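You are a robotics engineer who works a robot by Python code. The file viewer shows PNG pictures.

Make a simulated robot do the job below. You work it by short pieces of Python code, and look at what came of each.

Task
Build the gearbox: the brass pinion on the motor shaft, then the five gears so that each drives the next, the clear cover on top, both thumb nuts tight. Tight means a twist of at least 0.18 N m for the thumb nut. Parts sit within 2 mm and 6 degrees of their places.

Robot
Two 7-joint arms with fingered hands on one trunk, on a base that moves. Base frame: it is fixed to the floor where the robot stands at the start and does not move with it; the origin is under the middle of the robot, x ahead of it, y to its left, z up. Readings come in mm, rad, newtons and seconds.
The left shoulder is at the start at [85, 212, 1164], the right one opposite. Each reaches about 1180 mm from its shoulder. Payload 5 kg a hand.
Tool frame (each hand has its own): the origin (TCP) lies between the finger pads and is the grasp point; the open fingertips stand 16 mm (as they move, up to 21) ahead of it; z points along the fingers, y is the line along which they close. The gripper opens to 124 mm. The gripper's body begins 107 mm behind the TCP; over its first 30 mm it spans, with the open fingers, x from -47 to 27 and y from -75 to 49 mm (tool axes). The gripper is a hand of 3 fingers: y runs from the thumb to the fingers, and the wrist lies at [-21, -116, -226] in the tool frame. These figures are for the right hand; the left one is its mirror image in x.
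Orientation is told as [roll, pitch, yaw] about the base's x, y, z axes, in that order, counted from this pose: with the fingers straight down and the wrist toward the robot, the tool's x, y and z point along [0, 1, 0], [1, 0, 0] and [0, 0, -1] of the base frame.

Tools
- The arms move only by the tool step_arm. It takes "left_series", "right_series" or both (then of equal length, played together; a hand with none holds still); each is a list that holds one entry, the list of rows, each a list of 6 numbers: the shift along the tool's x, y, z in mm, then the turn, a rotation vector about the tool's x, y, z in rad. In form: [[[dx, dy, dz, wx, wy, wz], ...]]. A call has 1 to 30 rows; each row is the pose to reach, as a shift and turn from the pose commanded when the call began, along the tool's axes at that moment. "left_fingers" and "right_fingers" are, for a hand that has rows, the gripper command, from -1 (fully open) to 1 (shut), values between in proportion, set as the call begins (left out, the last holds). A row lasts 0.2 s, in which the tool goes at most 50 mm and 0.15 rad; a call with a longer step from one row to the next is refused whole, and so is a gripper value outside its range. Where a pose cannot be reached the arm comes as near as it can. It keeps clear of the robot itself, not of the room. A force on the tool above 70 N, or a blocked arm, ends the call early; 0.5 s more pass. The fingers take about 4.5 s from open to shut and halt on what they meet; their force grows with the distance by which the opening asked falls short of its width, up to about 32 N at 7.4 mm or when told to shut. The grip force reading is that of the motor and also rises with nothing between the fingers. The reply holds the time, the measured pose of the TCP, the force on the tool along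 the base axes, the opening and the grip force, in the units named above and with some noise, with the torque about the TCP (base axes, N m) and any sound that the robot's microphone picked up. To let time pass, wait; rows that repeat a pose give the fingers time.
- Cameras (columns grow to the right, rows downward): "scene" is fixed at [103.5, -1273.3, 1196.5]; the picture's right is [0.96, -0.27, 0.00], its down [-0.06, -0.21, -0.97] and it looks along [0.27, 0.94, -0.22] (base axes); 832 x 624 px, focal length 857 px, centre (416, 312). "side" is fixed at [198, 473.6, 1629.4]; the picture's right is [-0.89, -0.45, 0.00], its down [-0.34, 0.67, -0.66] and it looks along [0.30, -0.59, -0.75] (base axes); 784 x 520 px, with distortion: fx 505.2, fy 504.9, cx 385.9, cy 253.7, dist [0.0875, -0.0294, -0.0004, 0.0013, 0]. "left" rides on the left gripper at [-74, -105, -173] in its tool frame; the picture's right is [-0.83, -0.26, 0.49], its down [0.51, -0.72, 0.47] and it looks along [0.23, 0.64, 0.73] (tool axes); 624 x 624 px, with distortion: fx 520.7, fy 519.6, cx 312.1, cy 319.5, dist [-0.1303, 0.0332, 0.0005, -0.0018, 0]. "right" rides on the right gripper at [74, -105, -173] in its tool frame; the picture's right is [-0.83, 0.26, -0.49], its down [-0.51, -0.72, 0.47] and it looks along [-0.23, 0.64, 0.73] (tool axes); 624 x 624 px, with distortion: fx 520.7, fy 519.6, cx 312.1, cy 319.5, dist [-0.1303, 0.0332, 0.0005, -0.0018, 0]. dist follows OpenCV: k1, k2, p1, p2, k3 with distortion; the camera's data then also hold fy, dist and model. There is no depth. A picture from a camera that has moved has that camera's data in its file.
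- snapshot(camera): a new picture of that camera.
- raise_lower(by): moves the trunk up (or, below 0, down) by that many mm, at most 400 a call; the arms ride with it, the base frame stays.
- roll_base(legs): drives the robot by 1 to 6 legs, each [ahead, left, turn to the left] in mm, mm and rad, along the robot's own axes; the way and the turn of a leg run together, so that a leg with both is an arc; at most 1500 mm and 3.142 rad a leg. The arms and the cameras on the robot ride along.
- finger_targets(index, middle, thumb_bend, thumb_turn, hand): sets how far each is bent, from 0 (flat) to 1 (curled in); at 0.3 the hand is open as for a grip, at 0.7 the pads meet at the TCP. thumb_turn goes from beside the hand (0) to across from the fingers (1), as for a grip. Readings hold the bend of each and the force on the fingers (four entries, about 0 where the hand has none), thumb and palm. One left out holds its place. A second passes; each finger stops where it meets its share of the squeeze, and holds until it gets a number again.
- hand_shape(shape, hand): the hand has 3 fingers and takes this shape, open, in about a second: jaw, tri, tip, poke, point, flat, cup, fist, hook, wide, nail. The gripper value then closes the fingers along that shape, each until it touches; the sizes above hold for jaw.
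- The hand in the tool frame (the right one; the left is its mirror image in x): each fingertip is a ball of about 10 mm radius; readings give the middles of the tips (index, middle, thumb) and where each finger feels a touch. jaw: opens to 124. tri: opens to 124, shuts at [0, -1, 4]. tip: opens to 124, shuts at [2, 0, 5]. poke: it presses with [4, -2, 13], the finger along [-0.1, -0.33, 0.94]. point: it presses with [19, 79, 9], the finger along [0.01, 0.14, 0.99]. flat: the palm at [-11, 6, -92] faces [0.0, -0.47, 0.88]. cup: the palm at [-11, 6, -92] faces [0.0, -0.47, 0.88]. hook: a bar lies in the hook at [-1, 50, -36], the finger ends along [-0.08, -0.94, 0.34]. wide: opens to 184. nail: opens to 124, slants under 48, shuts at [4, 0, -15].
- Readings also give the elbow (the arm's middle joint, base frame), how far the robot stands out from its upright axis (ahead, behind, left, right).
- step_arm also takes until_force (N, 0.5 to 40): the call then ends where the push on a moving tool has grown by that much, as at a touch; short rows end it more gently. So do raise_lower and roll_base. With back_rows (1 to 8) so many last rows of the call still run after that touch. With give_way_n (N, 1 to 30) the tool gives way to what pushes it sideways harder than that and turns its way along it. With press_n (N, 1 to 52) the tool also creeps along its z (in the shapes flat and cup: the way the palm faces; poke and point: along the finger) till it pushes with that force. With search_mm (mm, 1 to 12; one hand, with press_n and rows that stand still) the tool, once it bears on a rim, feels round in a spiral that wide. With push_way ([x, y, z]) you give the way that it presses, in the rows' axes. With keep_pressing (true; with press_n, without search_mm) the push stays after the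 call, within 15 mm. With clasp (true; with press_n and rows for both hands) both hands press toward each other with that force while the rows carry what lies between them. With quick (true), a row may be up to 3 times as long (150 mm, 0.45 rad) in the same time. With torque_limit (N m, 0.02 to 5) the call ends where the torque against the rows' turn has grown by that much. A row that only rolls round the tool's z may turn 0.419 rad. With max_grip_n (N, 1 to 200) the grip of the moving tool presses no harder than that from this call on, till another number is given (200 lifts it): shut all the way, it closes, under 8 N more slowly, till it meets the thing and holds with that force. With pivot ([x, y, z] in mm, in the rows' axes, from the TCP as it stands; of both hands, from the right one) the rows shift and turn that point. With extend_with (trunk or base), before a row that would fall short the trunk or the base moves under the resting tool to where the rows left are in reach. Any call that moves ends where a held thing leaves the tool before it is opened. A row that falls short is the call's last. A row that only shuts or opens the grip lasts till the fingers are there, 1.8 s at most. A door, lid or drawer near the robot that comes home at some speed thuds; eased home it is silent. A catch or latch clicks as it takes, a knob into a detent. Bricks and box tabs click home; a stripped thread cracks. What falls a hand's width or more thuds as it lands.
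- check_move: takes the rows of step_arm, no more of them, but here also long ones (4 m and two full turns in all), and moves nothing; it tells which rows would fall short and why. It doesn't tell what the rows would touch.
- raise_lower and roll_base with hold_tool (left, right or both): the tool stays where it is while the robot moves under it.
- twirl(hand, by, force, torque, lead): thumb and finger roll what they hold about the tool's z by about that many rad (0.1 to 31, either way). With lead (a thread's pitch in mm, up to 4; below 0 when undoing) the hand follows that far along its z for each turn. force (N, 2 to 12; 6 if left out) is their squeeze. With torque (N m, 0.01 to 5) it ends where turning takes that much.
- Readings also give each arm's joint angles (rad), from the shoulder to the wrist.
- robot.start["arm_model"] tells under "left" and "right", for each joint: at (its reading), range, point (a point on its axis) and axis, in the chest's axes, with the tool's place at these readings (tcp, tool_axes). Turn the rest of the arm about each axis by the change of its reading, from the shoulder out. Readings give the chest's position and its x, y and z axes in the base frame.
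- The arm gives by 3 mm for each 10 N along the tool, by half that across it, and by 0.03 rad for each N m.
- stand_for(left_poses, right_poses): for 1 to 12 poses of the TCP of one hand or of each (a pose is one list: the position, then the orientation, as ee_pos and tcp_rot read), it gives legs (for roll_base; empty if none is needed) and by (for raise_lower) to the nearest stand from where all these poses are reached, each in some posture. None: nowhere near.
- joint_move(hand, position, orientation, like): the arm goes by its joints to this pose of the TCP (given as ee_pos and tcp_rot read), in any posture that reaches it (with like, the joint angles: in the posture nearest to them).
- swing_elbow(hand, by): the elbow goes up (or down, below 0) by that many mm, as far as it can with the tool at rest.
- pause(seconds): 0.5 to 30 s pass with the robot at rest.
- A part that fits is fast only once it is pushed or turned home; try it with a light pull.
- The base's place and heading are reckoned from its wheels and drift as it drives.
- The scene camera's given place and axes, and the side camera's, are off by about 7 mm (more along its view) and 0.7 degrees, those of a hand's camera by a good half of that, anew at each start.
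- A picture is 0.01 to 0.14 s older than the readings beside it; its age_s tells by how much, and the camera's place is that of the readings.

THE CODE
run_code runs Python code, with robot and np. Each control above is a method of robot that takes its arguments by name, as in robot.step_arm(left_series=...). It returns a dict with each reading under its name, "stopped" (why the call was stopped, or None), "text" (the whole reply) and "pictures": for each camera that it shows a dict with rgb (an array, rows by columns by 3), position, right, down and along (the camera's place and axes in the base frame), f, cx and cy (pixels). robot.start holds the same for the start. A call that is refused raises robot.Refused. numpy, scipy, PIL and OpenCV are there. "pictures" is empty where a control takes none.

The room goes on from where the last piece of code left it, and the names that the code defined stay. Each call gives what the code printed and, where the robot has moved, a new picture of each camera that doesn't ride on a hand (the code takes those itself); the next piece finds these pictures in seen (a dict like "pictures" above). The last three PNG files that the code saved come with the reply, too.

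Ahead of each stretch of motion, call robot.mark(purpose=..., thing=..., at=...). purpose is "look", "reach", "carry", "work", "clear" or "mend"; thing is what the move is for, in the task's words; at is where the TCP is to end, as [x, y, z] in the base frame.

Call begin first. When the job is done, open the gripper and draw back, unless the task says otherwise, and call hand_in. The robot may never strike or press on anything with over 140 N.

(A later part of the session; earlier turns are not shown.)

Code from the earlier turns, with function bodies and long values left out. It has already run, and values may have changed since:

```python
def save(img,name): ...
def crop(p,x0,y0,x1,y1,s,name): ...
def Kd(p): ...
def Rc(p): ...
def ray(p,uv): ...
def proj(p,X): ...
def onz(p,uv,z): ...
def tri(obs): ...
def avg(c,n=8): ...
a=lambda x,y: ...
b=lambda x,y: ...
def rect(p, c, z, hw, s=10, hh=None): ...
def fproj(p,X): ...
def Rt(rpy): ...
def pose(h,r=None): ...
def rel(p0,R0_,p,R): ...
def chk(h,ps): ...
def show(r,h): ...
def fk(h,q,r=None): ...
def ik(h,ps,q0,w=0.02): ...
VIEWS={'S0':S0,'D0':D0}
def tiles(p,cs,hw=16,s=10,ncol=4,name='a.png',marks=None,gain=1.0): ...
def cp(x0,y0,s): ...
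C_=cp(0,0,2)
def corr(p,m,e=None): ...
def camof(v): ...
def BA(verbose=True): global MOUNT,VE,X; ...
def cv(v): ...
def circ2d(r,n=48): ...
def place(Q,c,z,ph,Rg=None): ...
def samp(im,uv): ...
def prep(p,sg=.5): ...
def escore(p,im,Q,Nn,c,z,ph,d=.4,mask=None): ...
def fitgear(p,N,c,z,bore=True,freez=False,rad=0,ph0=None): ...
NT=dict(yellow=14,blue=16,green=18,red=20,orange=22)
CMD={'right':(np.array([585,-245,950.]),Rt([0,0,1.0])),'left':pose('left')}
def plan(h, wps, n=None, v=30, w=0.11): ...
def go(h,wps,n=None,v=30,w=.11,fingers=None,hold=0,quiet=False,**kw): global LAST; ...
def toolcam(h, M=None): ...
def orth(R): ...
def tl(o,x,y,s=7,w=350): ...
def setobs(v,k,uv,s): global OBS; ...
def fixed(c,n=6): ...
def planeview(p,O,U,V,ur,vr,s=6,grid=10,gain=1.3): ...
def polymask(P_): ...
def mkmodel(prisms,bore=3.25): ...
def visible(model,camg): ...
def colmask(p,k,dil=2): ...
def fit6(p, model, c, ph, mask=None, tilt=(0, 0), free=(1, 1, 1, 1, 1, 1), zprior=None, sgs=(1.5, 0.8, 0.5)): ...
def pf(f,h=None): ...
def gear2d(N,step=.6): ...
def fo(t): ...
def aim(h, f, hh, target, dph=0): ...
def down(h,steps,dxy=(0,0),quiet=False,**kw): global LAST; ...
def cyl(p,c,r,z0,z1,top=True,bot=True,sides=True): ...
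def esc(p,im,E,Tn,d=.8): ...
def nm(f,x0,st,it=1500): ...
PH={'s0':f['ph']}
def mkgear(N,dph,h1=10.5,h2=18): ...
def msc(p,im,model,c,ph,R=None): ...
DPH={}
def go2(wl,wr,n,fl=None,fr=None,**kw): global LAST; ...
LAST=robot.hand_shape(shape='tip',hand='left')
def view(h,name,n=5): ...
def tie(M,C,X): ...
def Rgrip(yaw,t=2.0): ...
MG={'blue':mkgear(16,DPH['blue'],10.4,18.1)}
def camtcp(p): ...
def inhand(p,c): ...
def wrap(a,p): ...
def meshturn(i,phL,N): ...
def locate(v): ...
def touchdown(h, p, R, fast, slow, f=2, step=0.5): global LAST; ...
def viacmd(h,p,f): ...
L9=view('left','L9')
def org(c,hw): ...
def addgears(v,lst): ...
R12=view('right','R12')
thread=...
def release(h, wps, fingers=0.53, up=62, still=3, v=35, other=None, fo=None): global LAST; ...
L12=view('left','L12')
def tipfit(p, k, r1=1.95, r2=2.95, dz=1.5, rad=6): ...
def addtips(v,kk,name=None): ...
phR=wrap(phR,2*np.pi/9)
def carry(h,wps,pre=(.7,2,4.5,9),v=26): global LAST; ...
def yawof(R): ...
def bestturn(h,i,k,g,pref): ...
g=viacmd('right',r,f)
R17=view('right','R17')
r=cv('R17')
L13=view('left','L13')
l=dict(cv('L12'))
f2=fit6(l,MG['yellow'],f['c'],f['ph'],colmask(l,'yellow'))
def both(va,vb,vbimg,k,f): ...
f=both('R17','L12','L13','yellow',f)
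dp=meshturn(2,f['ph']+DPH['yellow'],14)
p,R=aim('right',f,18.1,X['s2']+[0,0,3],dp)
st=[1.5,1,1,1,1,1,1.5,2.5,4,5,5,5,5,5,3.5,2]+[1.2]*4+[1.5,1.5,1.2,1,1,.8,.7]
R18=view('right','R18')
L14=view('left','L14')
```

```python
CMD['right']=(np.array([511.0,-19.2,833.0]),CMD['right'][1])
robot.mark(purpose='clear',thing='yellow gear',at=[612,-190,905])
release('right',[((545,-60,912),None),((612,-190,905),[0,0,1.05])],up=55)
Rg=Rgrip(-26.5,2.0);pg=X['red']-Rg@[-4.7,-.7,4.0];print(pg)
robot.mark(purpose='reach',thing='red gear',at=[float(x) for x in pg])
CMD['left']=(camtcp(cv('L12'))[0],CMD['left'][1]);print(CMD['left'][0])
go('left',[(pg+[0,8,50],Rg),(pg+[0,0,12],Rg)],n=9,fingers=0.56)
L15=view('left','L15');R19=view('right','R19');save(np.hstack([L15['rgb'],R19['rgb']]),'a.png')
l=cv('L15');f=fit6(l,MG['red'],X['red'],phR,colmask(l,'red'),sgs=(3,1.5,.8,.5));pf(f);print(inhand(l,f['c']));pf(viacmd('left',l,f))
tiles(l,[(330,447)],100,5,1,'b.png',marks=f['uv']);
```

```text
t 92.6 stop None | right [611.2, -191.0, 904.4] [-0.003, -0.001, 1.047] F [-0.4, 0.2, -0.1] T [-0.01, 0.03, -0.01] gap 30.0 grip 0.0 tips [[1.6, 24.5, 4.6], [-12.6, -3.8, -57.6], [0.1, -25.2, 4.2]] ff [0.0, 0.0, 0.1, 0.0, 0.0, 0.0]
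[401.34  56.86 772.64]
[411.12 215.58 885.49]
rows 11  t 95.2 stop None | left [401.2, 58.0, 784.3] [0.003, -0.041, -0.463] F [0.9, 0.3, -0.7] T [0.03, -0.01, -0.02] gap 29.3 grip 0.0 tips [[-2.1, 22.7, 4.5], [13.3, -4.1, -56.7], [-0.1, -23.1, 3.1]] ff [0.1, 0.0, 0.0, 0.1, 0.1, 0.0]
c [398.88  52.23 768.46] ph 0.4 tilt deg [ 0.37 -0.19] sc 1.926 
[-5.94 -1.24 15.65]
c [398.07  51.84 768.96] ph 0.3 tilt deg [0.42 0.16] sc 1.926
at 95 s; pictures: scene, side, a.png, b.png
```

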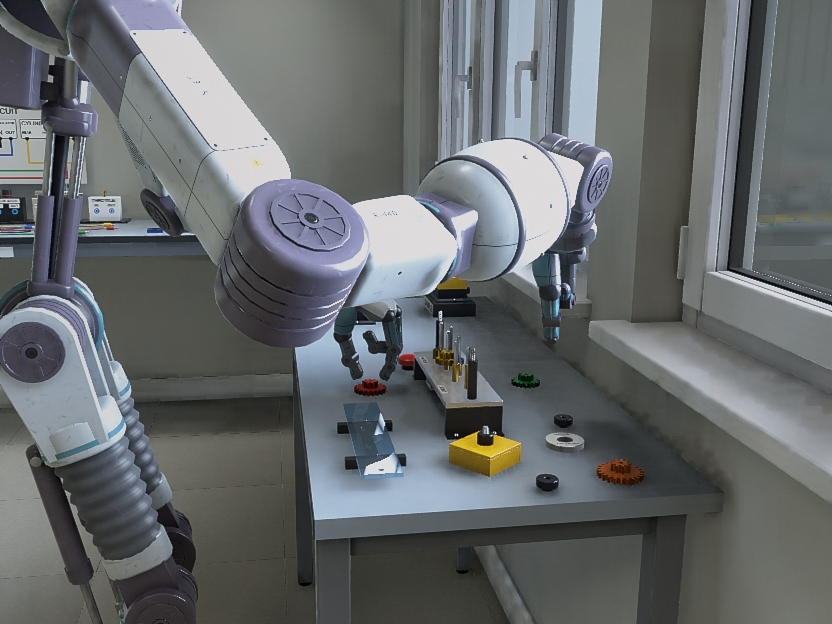

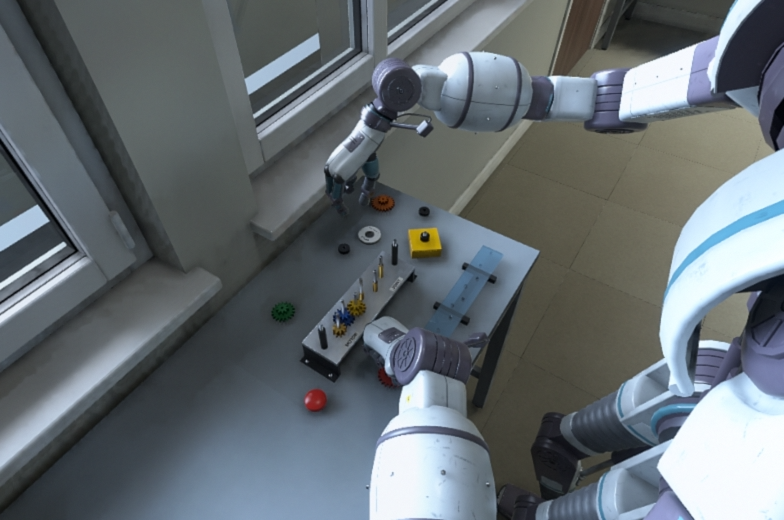

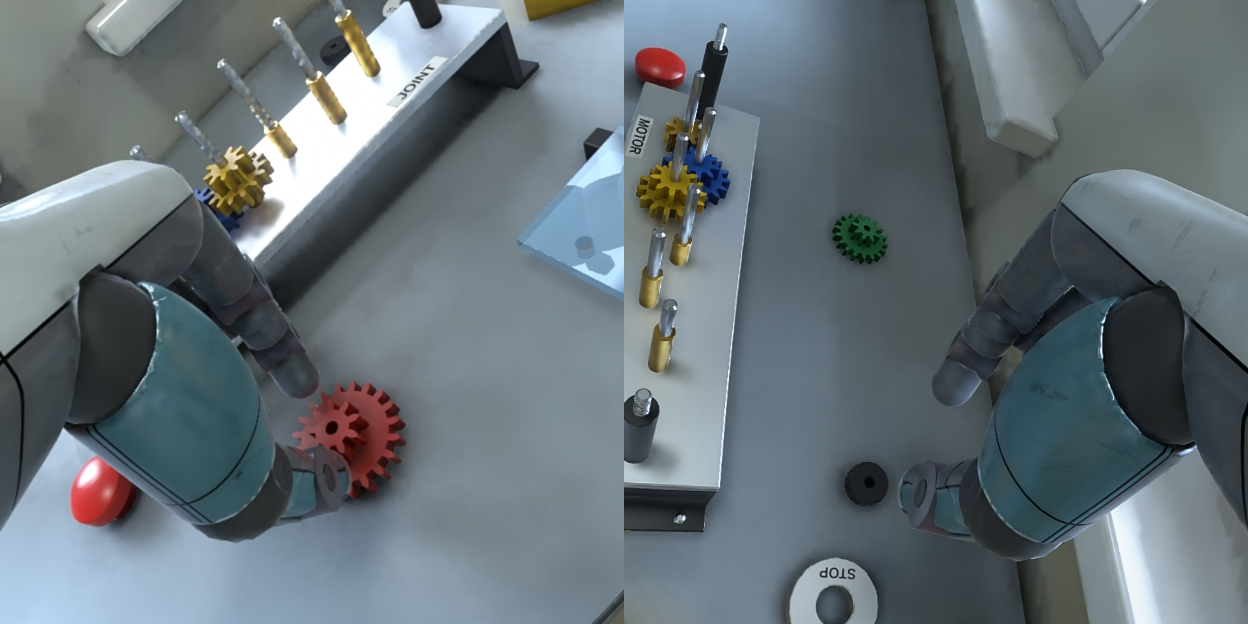

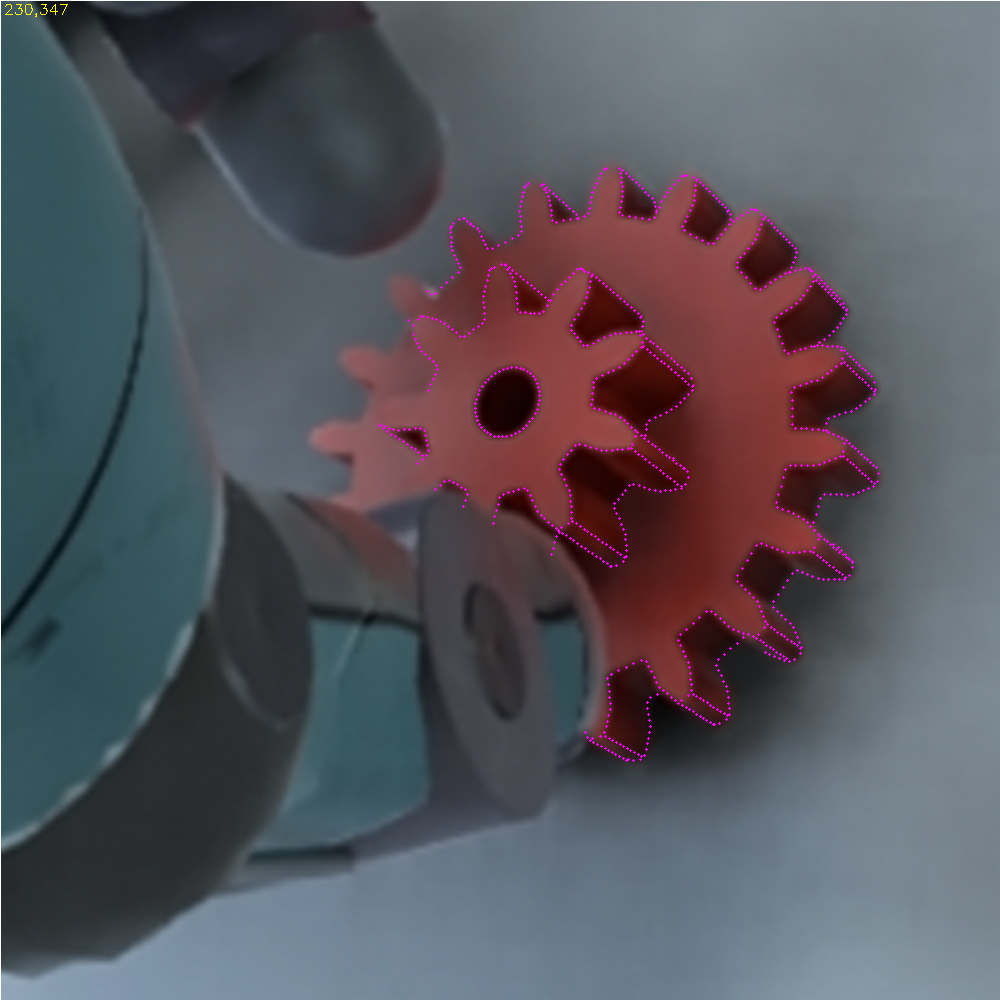

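```python
touchdown('left',CMD['left'][0]+Rg@[-.6,0,0]+[0,0,-10],Rg,3,6,f=2.0);c0=CMD['left']
if LAST['stopped'] and LAST['left_ee_pos'][2]<774.5:
    down('left',[0]*6,fingers=1,max_grip_n=8,press_n=2);print(LAST.get('left_touch'))
L16=view('left','L16');l=cv('L16');f=fit6(l,MG['red'],X['red'],phR,colmask(l,'red',3),sgs=(3,1.5,.8,.5));pf(f);print(inhand(l,f['c']))
tiles(l,[(330,447)],100,5,1,'b.png',marks=f['uv']);
addtips('R19',['s0','s1','s3','s4','s5'],'c.png');addgears('R19',['green']);r=locate('R19')
f1=fit6(r,MG['yellow'],np.r_[X['s2'][:2],829],PH['s2'],colmask(r,'yellow'),free=(1,1,0,0,0,1));pf(f1);print(X['s2'],np.degrees(PH['s2']))
```

```text
t 97.6 stop stopped in row 9 (left hand): the force on the tool changed by as much as was asked; the commanded pose now lies on the row's line, as far along as the tool got | left [400.7, 56.0, 773.9] [0.003, -0.041, -0.463] F [-0.2, -0.4, 0.9] T [-0.01, -0.03, 0.05] gap 27.4 grip 7.8 tips [[-2.9, 21.7, 4.3], [12.6, -4.1, -66.3], [0.1, -22.2, 2.9]] ff [5.7, 0.0, 0.1, 0.1, 4.8, 0.1]
[[-3.6, 17.3, 10.1], None, [0.0, -24.7, 15.0]]
t 99.1 stop None | left [401.0, 56.3, 773.1] [0.001, -0.042, -0.466] F [-0.4, 0.6, 2.3] T [-0.04, -0.06, 0.04] gap 26.4 grip 7.9 tips [[-2.3, 21.2, 5.0], [13.3, -3.3, -70.7], [0.1, -22.2, 2.9]] ff [6.9, 0.0, 0.0, 0.0, 4.8, 0.1]
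 mean [0.08, 0.33, 2.17] []
[[-3.0, 18.2, 11.3], None, [-0.3, -25.4, 14.8]]
c [401.    51.14 769.11] ph 1.1 tilt deg [ 0.26 -0.12] sc 1.99 
[-5.55  1.63  4.88]
green [664.67  25.85 768.49] 6.711928629144486 1.66
locate R19 [-0.21 -0.45 -0.85  0.46 -0.36 -0.14] res [ 0.74 -3.09  1.92 -3.7  -4.25 15.58  0.57 -3.73  0.3  -3.95  0.94 -0.98]
c [511.06 -14.83 829.  ] ph -15.5 tilt deg [0. 0.] sc 2.027 
[510.91 -14.24 864.14] -15.83632728007614
at 99 s; pictures: scene, side, b.png, c.png
```

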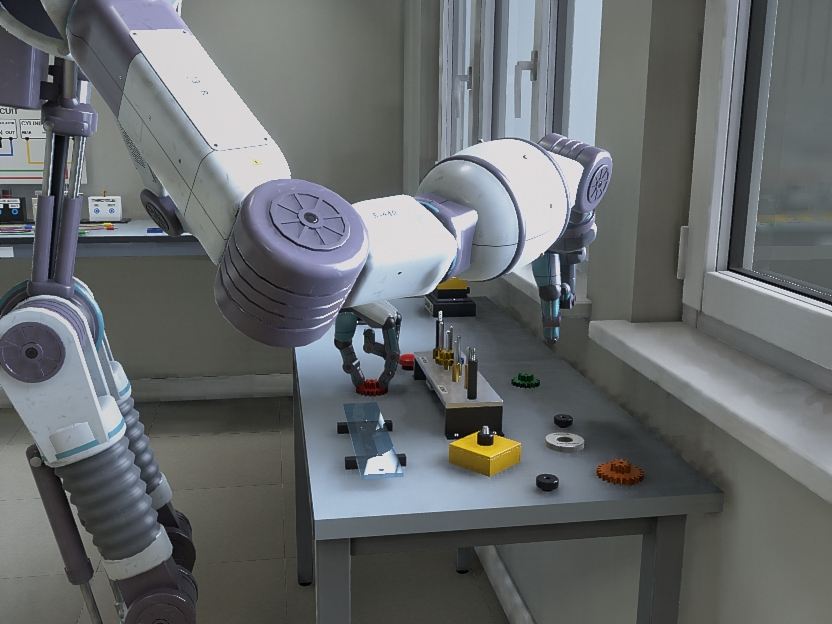

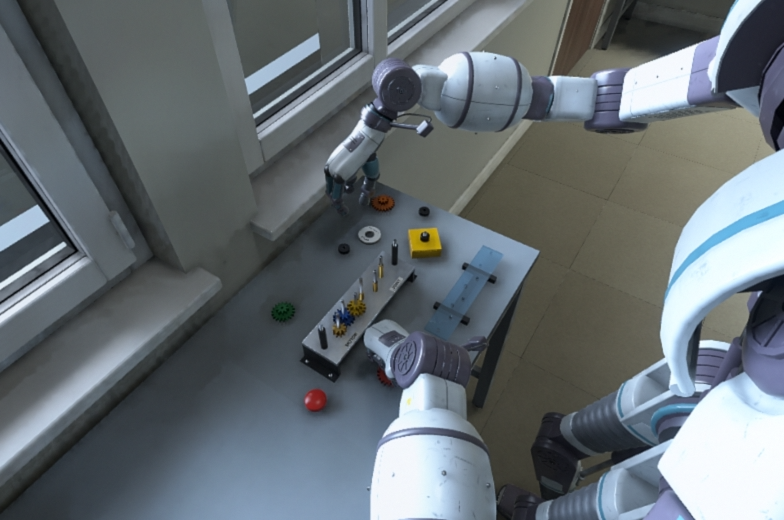

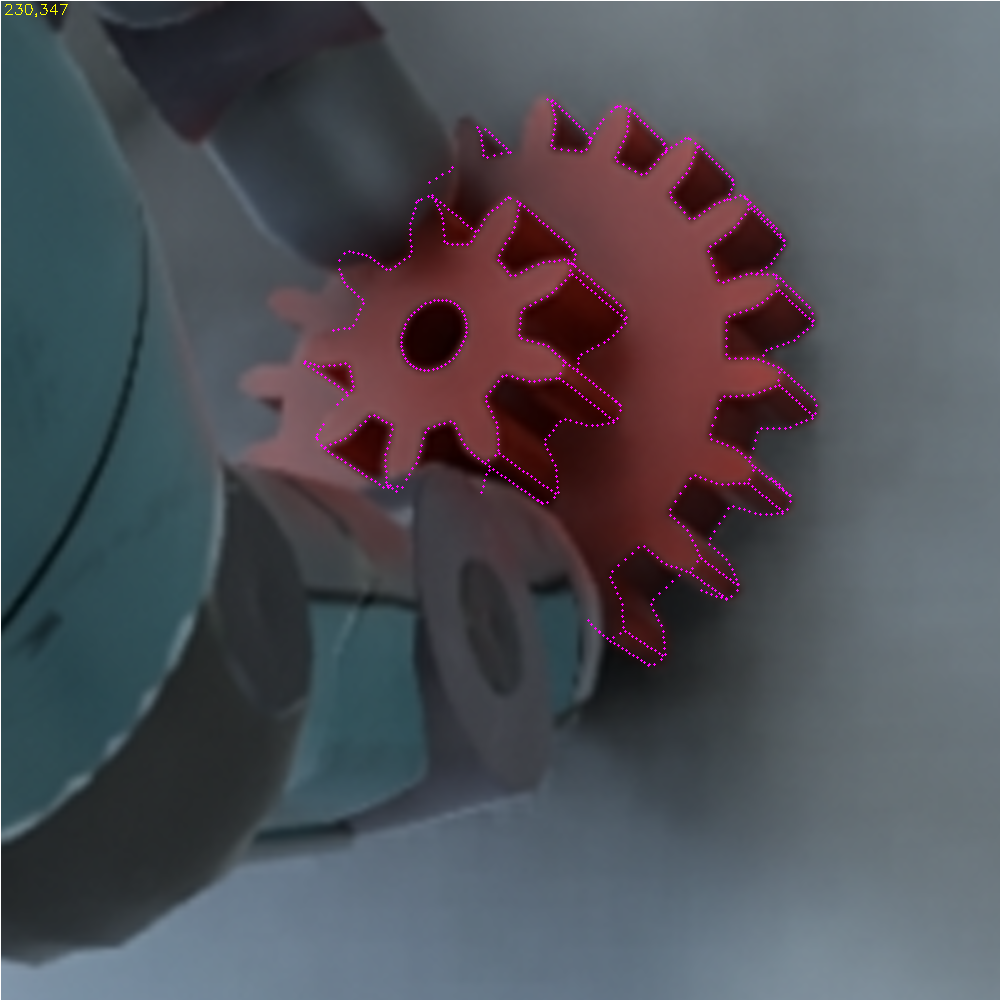

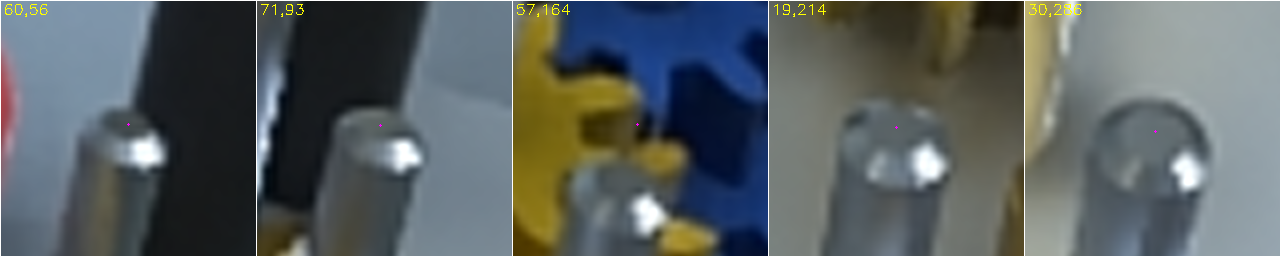

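```python
setobs('R19','s3',(57+(617-512)/8,164+178/8),.5);r=locate('R19')
f1=fit6(r,MG['yellow'],np.r_[X['s2'][:2],829],PH['s2'],colmask(r,'yellow'),free=(1,1,0,0,0,1));pf(f1);PH['s2']=f1['ph']
r12=dict(cv('R11'));r12['rgb']=R12['rgb'];O,R=camtcp(cv('L9'))
i1=planeview(r12,O+R[:,0]*-1,R[:,1],R[:,2],(-50,50),(-30,30),s=14,grid=5,gain=1.6)
O,R=camtcp(cv('R14'));i2=planeview(cv('L12'),O,R[:,1],R[:,2],(-50,50),(-30,30),s=14,grid=5,gain=1.3)
save(i1,'a.png')
save(np.hstack([crop(L9,544,60,624,130,8,'b.png'),crop(L12,375,10,485,80,8,'b.png')]),'b.png')
s=fixed('scene');O,R=pose('left');save(planeview(s,O,R[:,1],R[:,2],(-50,50),(-30,30),s=10,grid=10,gain=1.4),'c.png')
```

```text
locate R19 [-0.09 -0.43  0.42  0.21 -0.14 -0.15] res [-0.26  0.08  0.78 -0.36 -0.42  0.48 -0.86 -0.03  0.36 -0.38  1.05  0.22]
c [511.05 -14.07 829.  ] ph -15.6 tilt deg [0. 0.] sc 2.023
at 99 s; pictures: a.png, b.png, c.png
```

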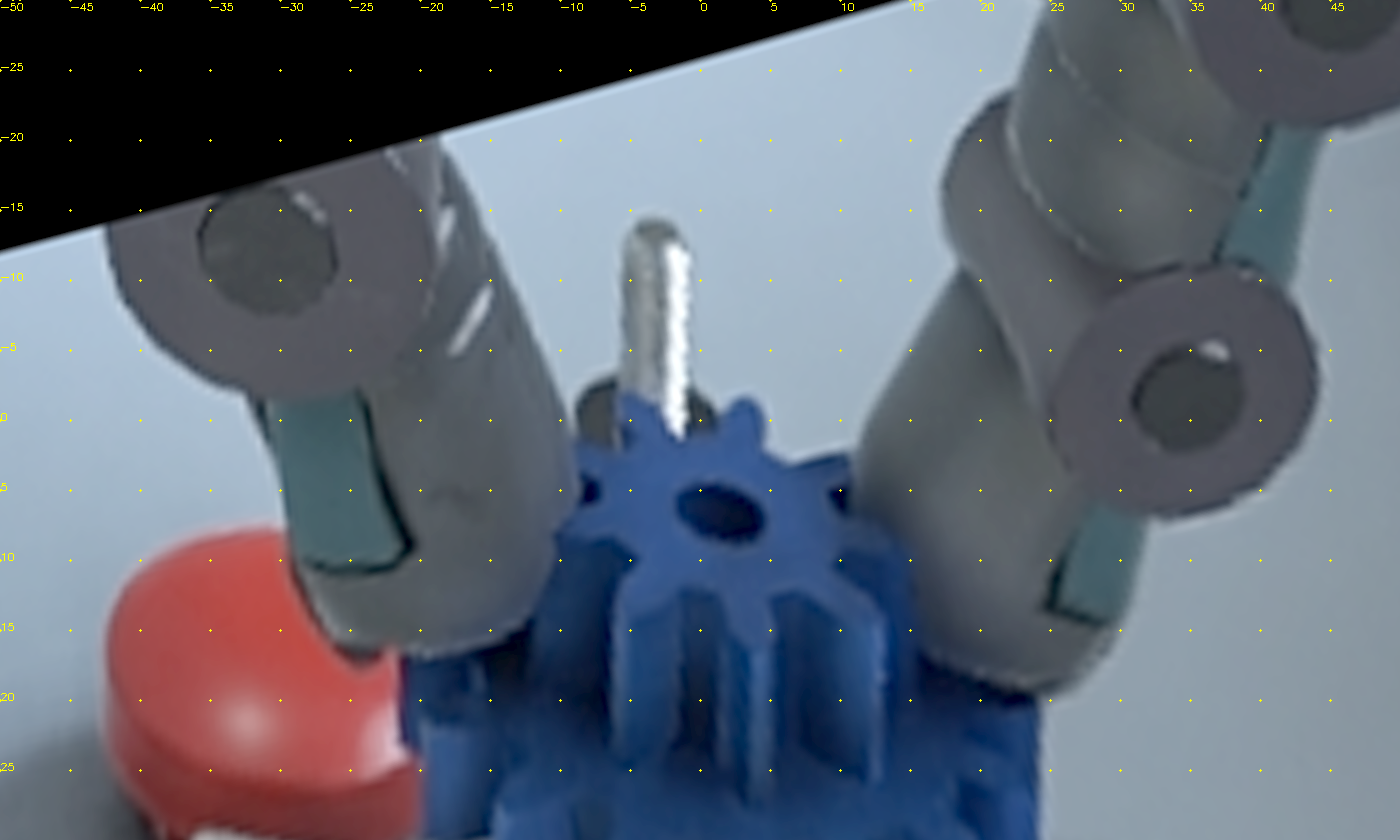

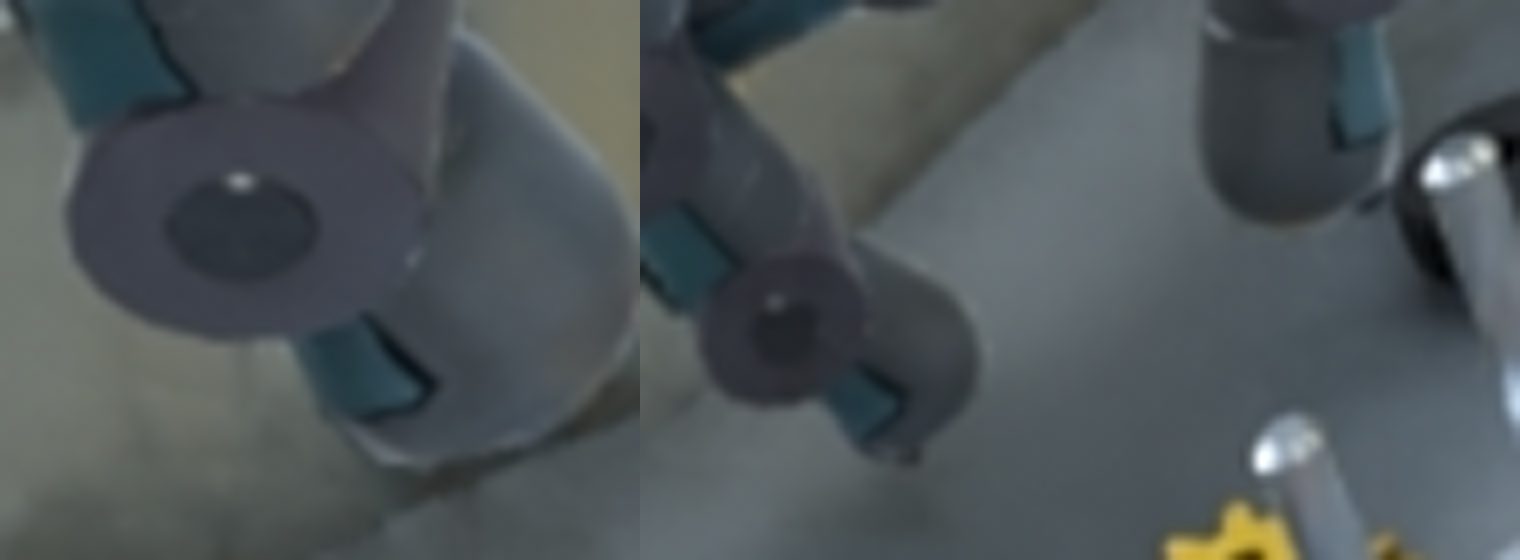

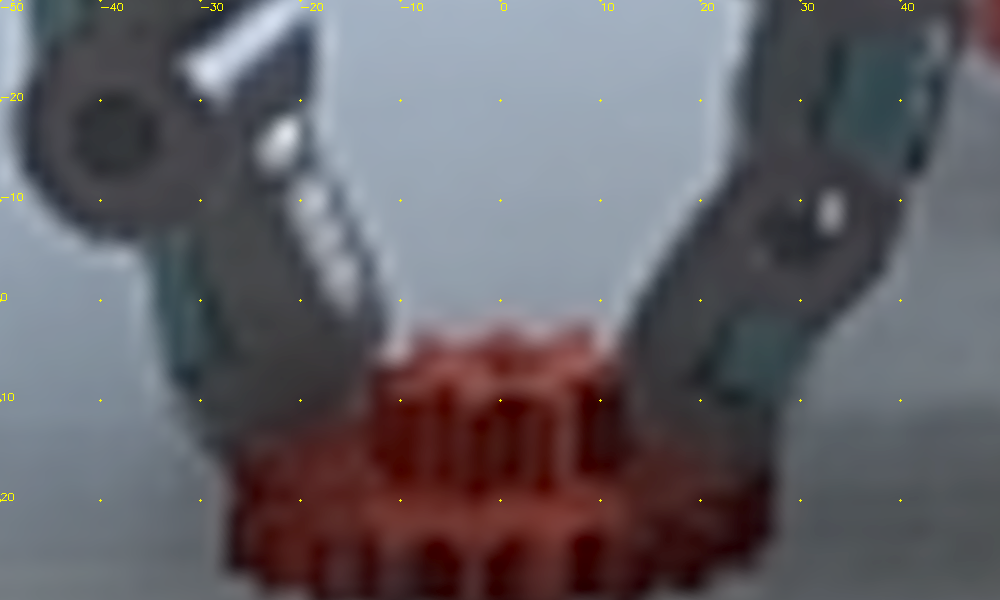

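```python
CMD['left']=(np.array([401.0,56.3,773.4]),CMD['left'][1]);p0,R0_=CMD['left']
p1=p0+R0_@[-4.2,2.0,0];p1[2]=p0[2]+.3
robot.mark(purpose='mend',thing='red gear',at=[float(x) for x in p1])
rows=[rel(p0,R0_,q,R0_) for q in [p0+[0,0,1],p0+[0,0,1.5],p0+[0,0,1.5],p0+[0,0,1.5],(p0+p1)/2+[0,0,1.3],p1+[0,0,1]]]
LAST=robot.step_arm(left_series=[rows],left_fingers=0.43);show(LAST,'left');CMD['left']=(p1+[0,0,1],R0_)
def look(h,name,k,c,ph,img='b.png'):
    view(h,name);p=cv(name);f=fit6(p,MG[k],c,ph,colmask(p,k,3),sgs=(3,1.5,.8,.5));pf(f,18.1);f['ih']=inhand(p,f['c']);print('in hand',f['ih'])
    tiles(p,[(330 if h=='left' else 294,447)],100,5,1,img,marks=f['uv']);return p,f
l,f=look('left','L17','red',f['c'],f['ph'])
```

```text
t 101.5 stop None | left [401.1, 52.5, 774.6] [0.001, -0.041, -0.463] F [-0.3, 0.0, -0.4] T [0.02, 0.01, -0.02] gap 33.8 grip 0.0 tips [[-1.6, 28.4, 6.2], [13.4, -4.3, -56.3], [-0.7, -29.3, 4.1]] ff [0.0, 0.0, 0.0, 0.0, 0.1, 0.1]
c [399.69  50.49 768.7 ] ph 1.7 tilt deg [ 0.19 -0.12] sc 2.021 ('bottom', array([399.73,  50.55, 750.6 ]))
in hand [-1.52 -0.76  5.97]
at 101 s; pictures: scene, side, b.png
```

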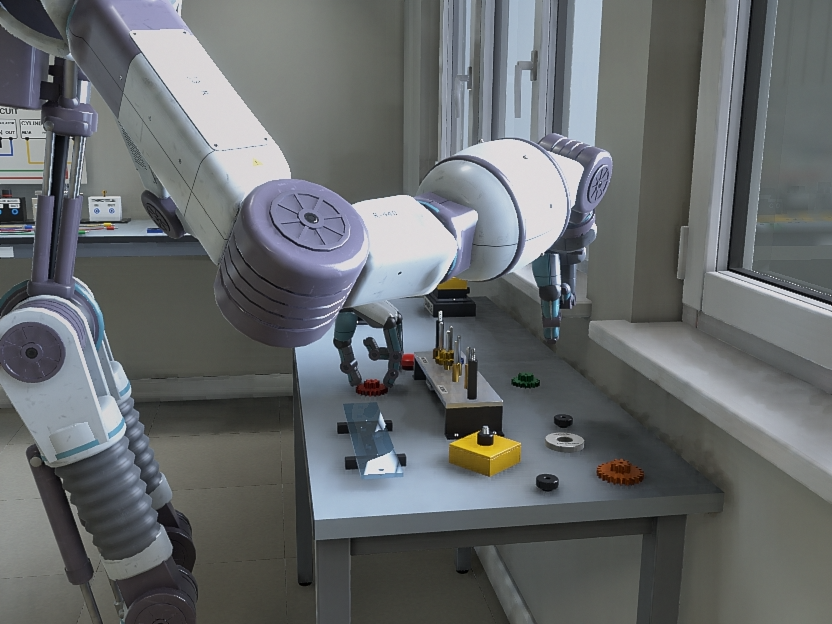

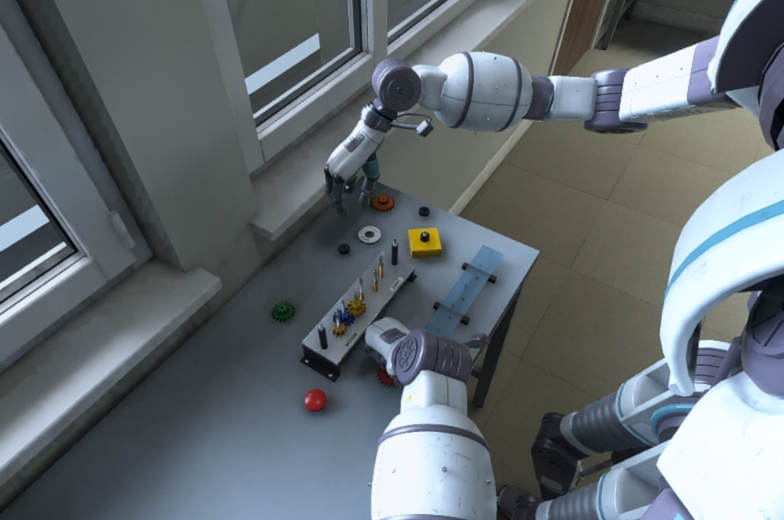

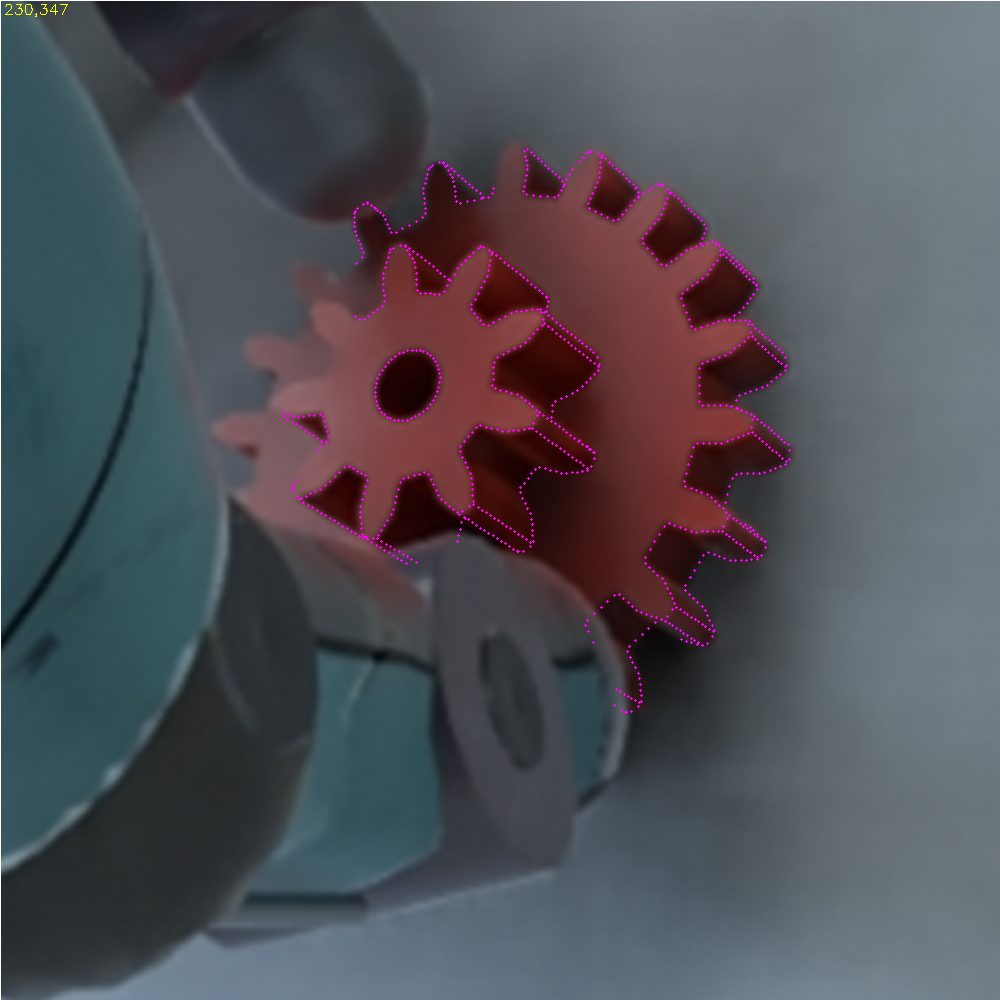

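```python
down('left',[1.5,1.0,0]);print(LAST.get('left_touch'))
down('left',[0]*5,fingers=1,max_grip_n=8);print(LAST.get('left_touch'))
l,f=look('left','L18','red',f['c'],f['ph'])
```

```text
t 102.3 stop None | left [401.4, 52.8, 772.8] [0.001, -0.041, -0.463] F [-0.3, -0.3, 0.7] T [0.02, 0.03, -0.03] gap 34.0 grip 0.0 tips [[-1.6, 28.4, 6.2], [13.4, -4.3, -56.3], [-0.2, -27.8, 4.1]] ff [0.1, 0.0, 0.0, 0.0, 1.7, 0.0]
 mean None []
[None, None, [3.4, -26.9, 13.1]]
t 104.1 stop None | left [401.5, 52.7, 773.2] [0.001, -0.04, -0.463] F [0.1, -0.6, 2.2] T [0.05, 0.07, -0.03] gap 24.0 grip 7.6 tips [[-2.0, 23.4, 5.8], [12.2, -3.6, -69.6], [0.4, -26.5, 4.5]] ff [7.9, 0.0, 0.1, 0.1, 9.1, 0.1]
 mean [0.21, -0.1, 2.49] []
[[3.5, 25.4, 16.2], None, [4.2, -27.6, 15.1]]
c [399.33  52.62 769.14] ph 0.0 tilt deg [ 0.47 -0.82] sc 1.919 ('bottom', array([399.59,  52.77, 751.05]))
in hand [-1.22 -2.41  3.95]
at 104 s; pictures: scene, side, b.png
```

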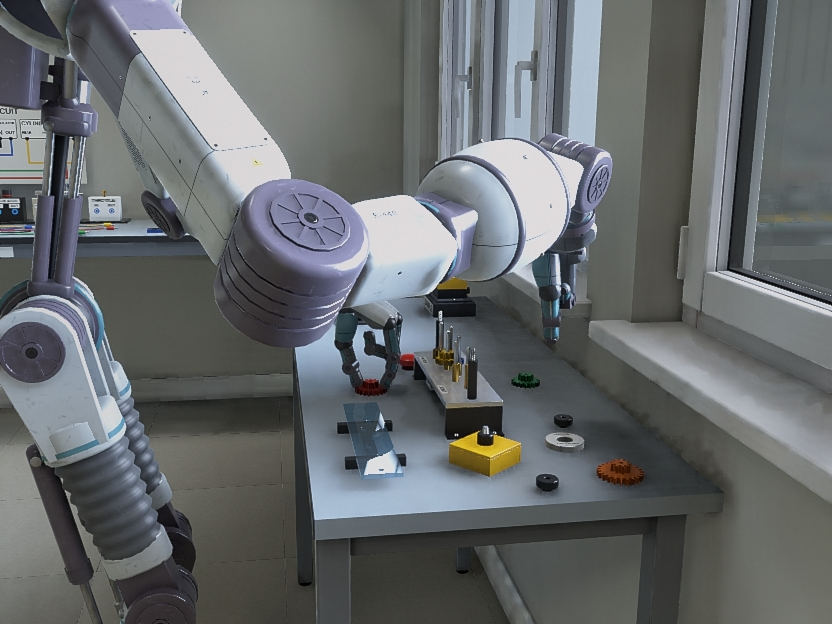

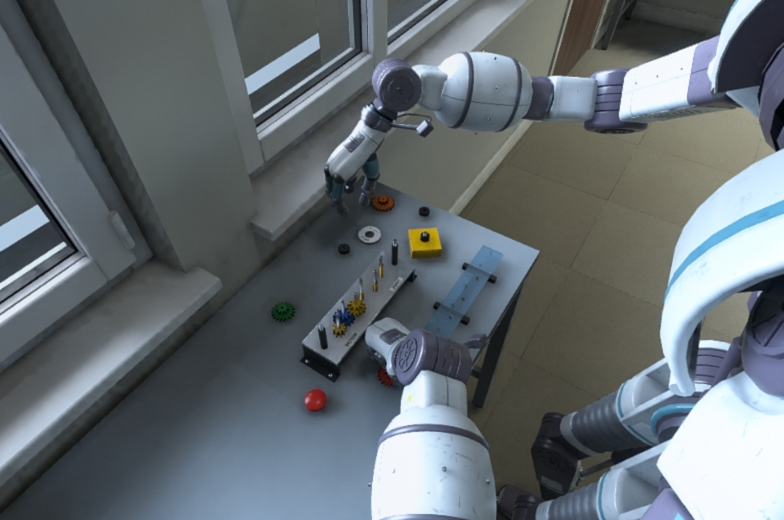

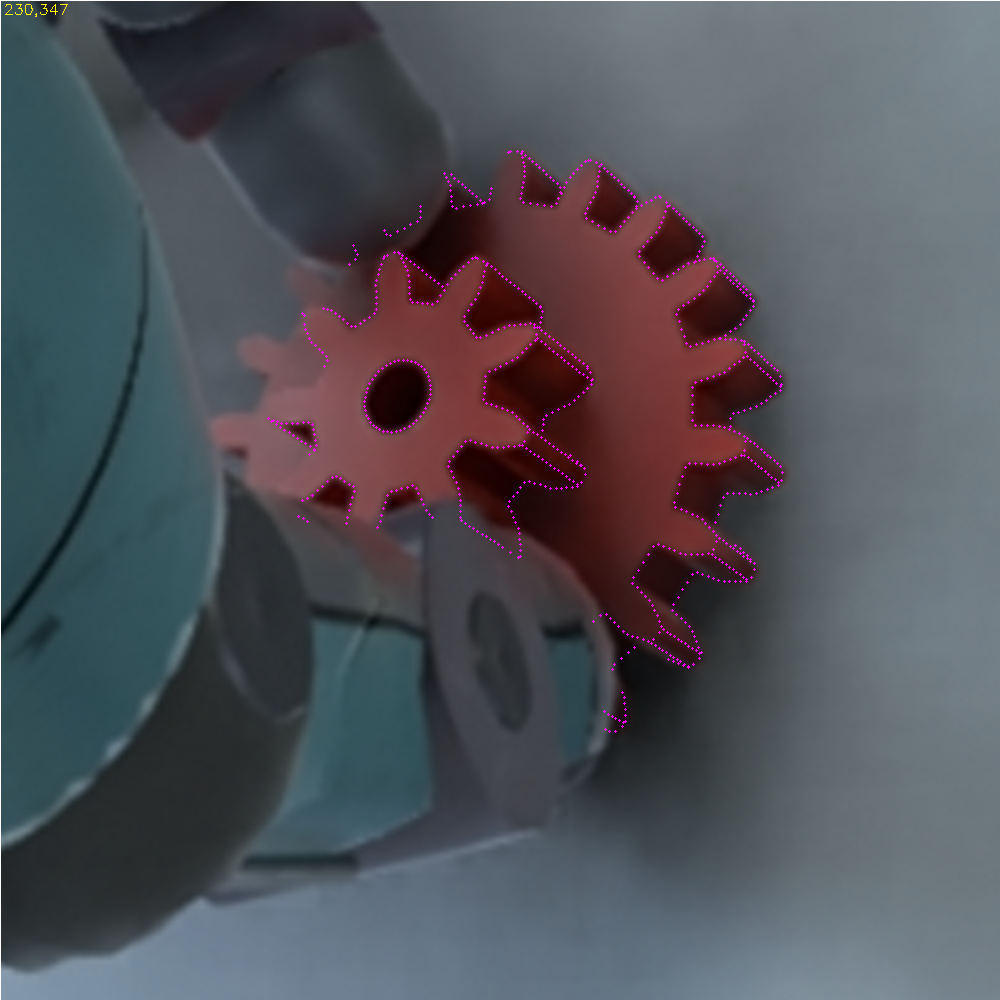

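```python
robot.mark(purpose='carry',thing='red gear',at=[520,-49,842])
down('left',[-.7,-1,-2,-3,-4]);print(LAST.get('left_touch'))
l,f=look('left','L19','red',f['c']+[0,0,10],f['ph'])
```

```text
t 105.5 stop None | left [400.2, 51.9, 781.4] [0.001, -0.041, -0.463] F [-0.7, 0.2, -0.8] T [-0.01, 0.0, -0.05] gap 24.5 grip 3.3 tips [[-1.9, 21.6, 5.2], [12.8, -3.8, -66.4], [0.6, -27.3, 4.1]] ff [3.7, 0.0, 0.0, 0.0, 4.4, 0.1]
 mean None []
[[1.6, 23.9, 16.0], None, [4.1, -28.9, 14.8]]
c [397.41  52.15 778.11] ph 0.2 tilt deg [ 1.7  -1.76] sc 1.78 ('bottom', array([397.96,  52.69, 760.02]))
in hand [-2.03 -3.44  4.39]
at 106 s; pictures: scene, side, b.png
```

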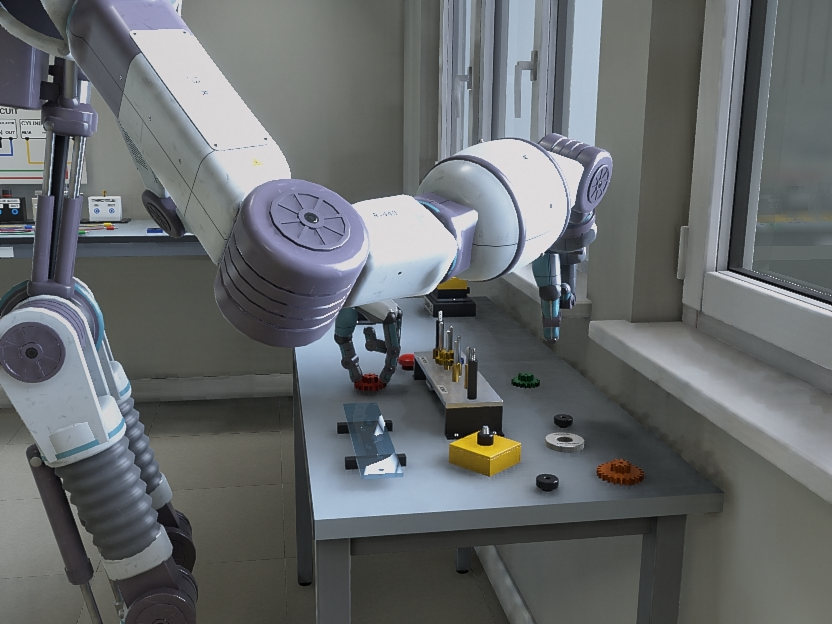

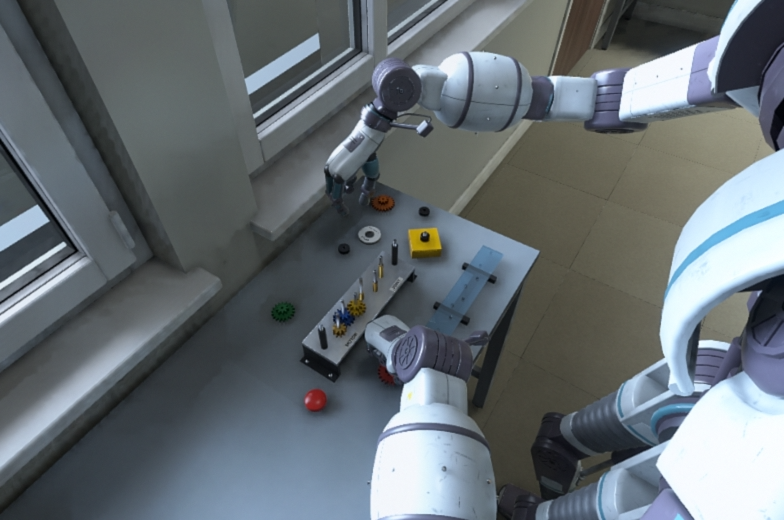

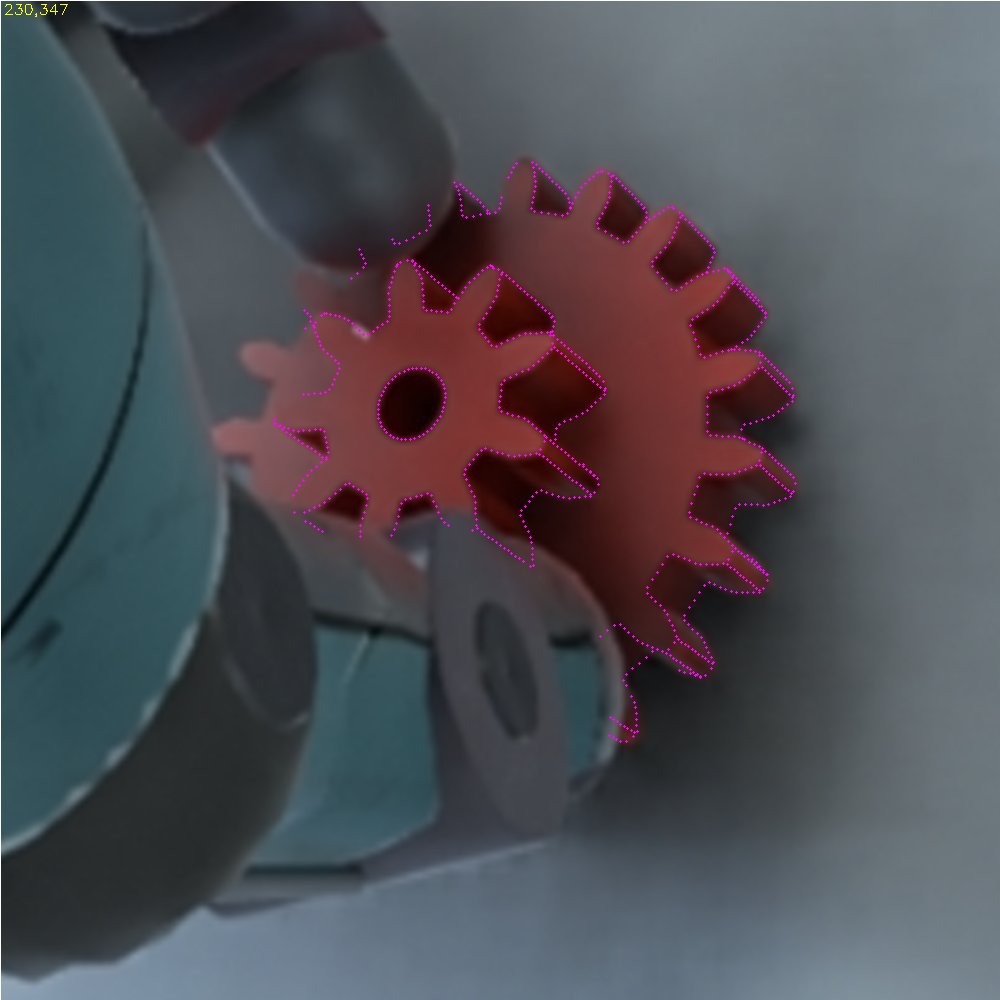

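```python
LAST=robot.pause(seconds=1.5);show(LAST,'left');print(LAST.get('left_touch'))
l,f=look('left','L20','red',f['c'],f['ph'])
```

```text
t 107.0 stop None | left [400.1, 51.8, 781.3] [0.001, -0.041, -0.463] F [0.4, 0.0, 0.0] T [-0.03, -0.02, 0.0] gap 24.5 grip 4.1 tips [[-1.9, 21.6, 5.2], [12.8, -3.8, -66.4], [0.6, -27.3, 4.1]] ff [3.6, 0.0, 0.0, 0.0, 4.4, 0.0]
[[2.4, 23.8, 15.8], None, [3.5, -28.9, 14.9]]
c [397.26  52.07 777.98] ph 0.2 tilt deg [ 1.72 -1.74] sc 1.779 ('bottom', array([397.81,  52.62, 759.9 ]))
in hand [-2.03 -3.45  4.38]
at 107 s; pictures: scene, side, b.png
```

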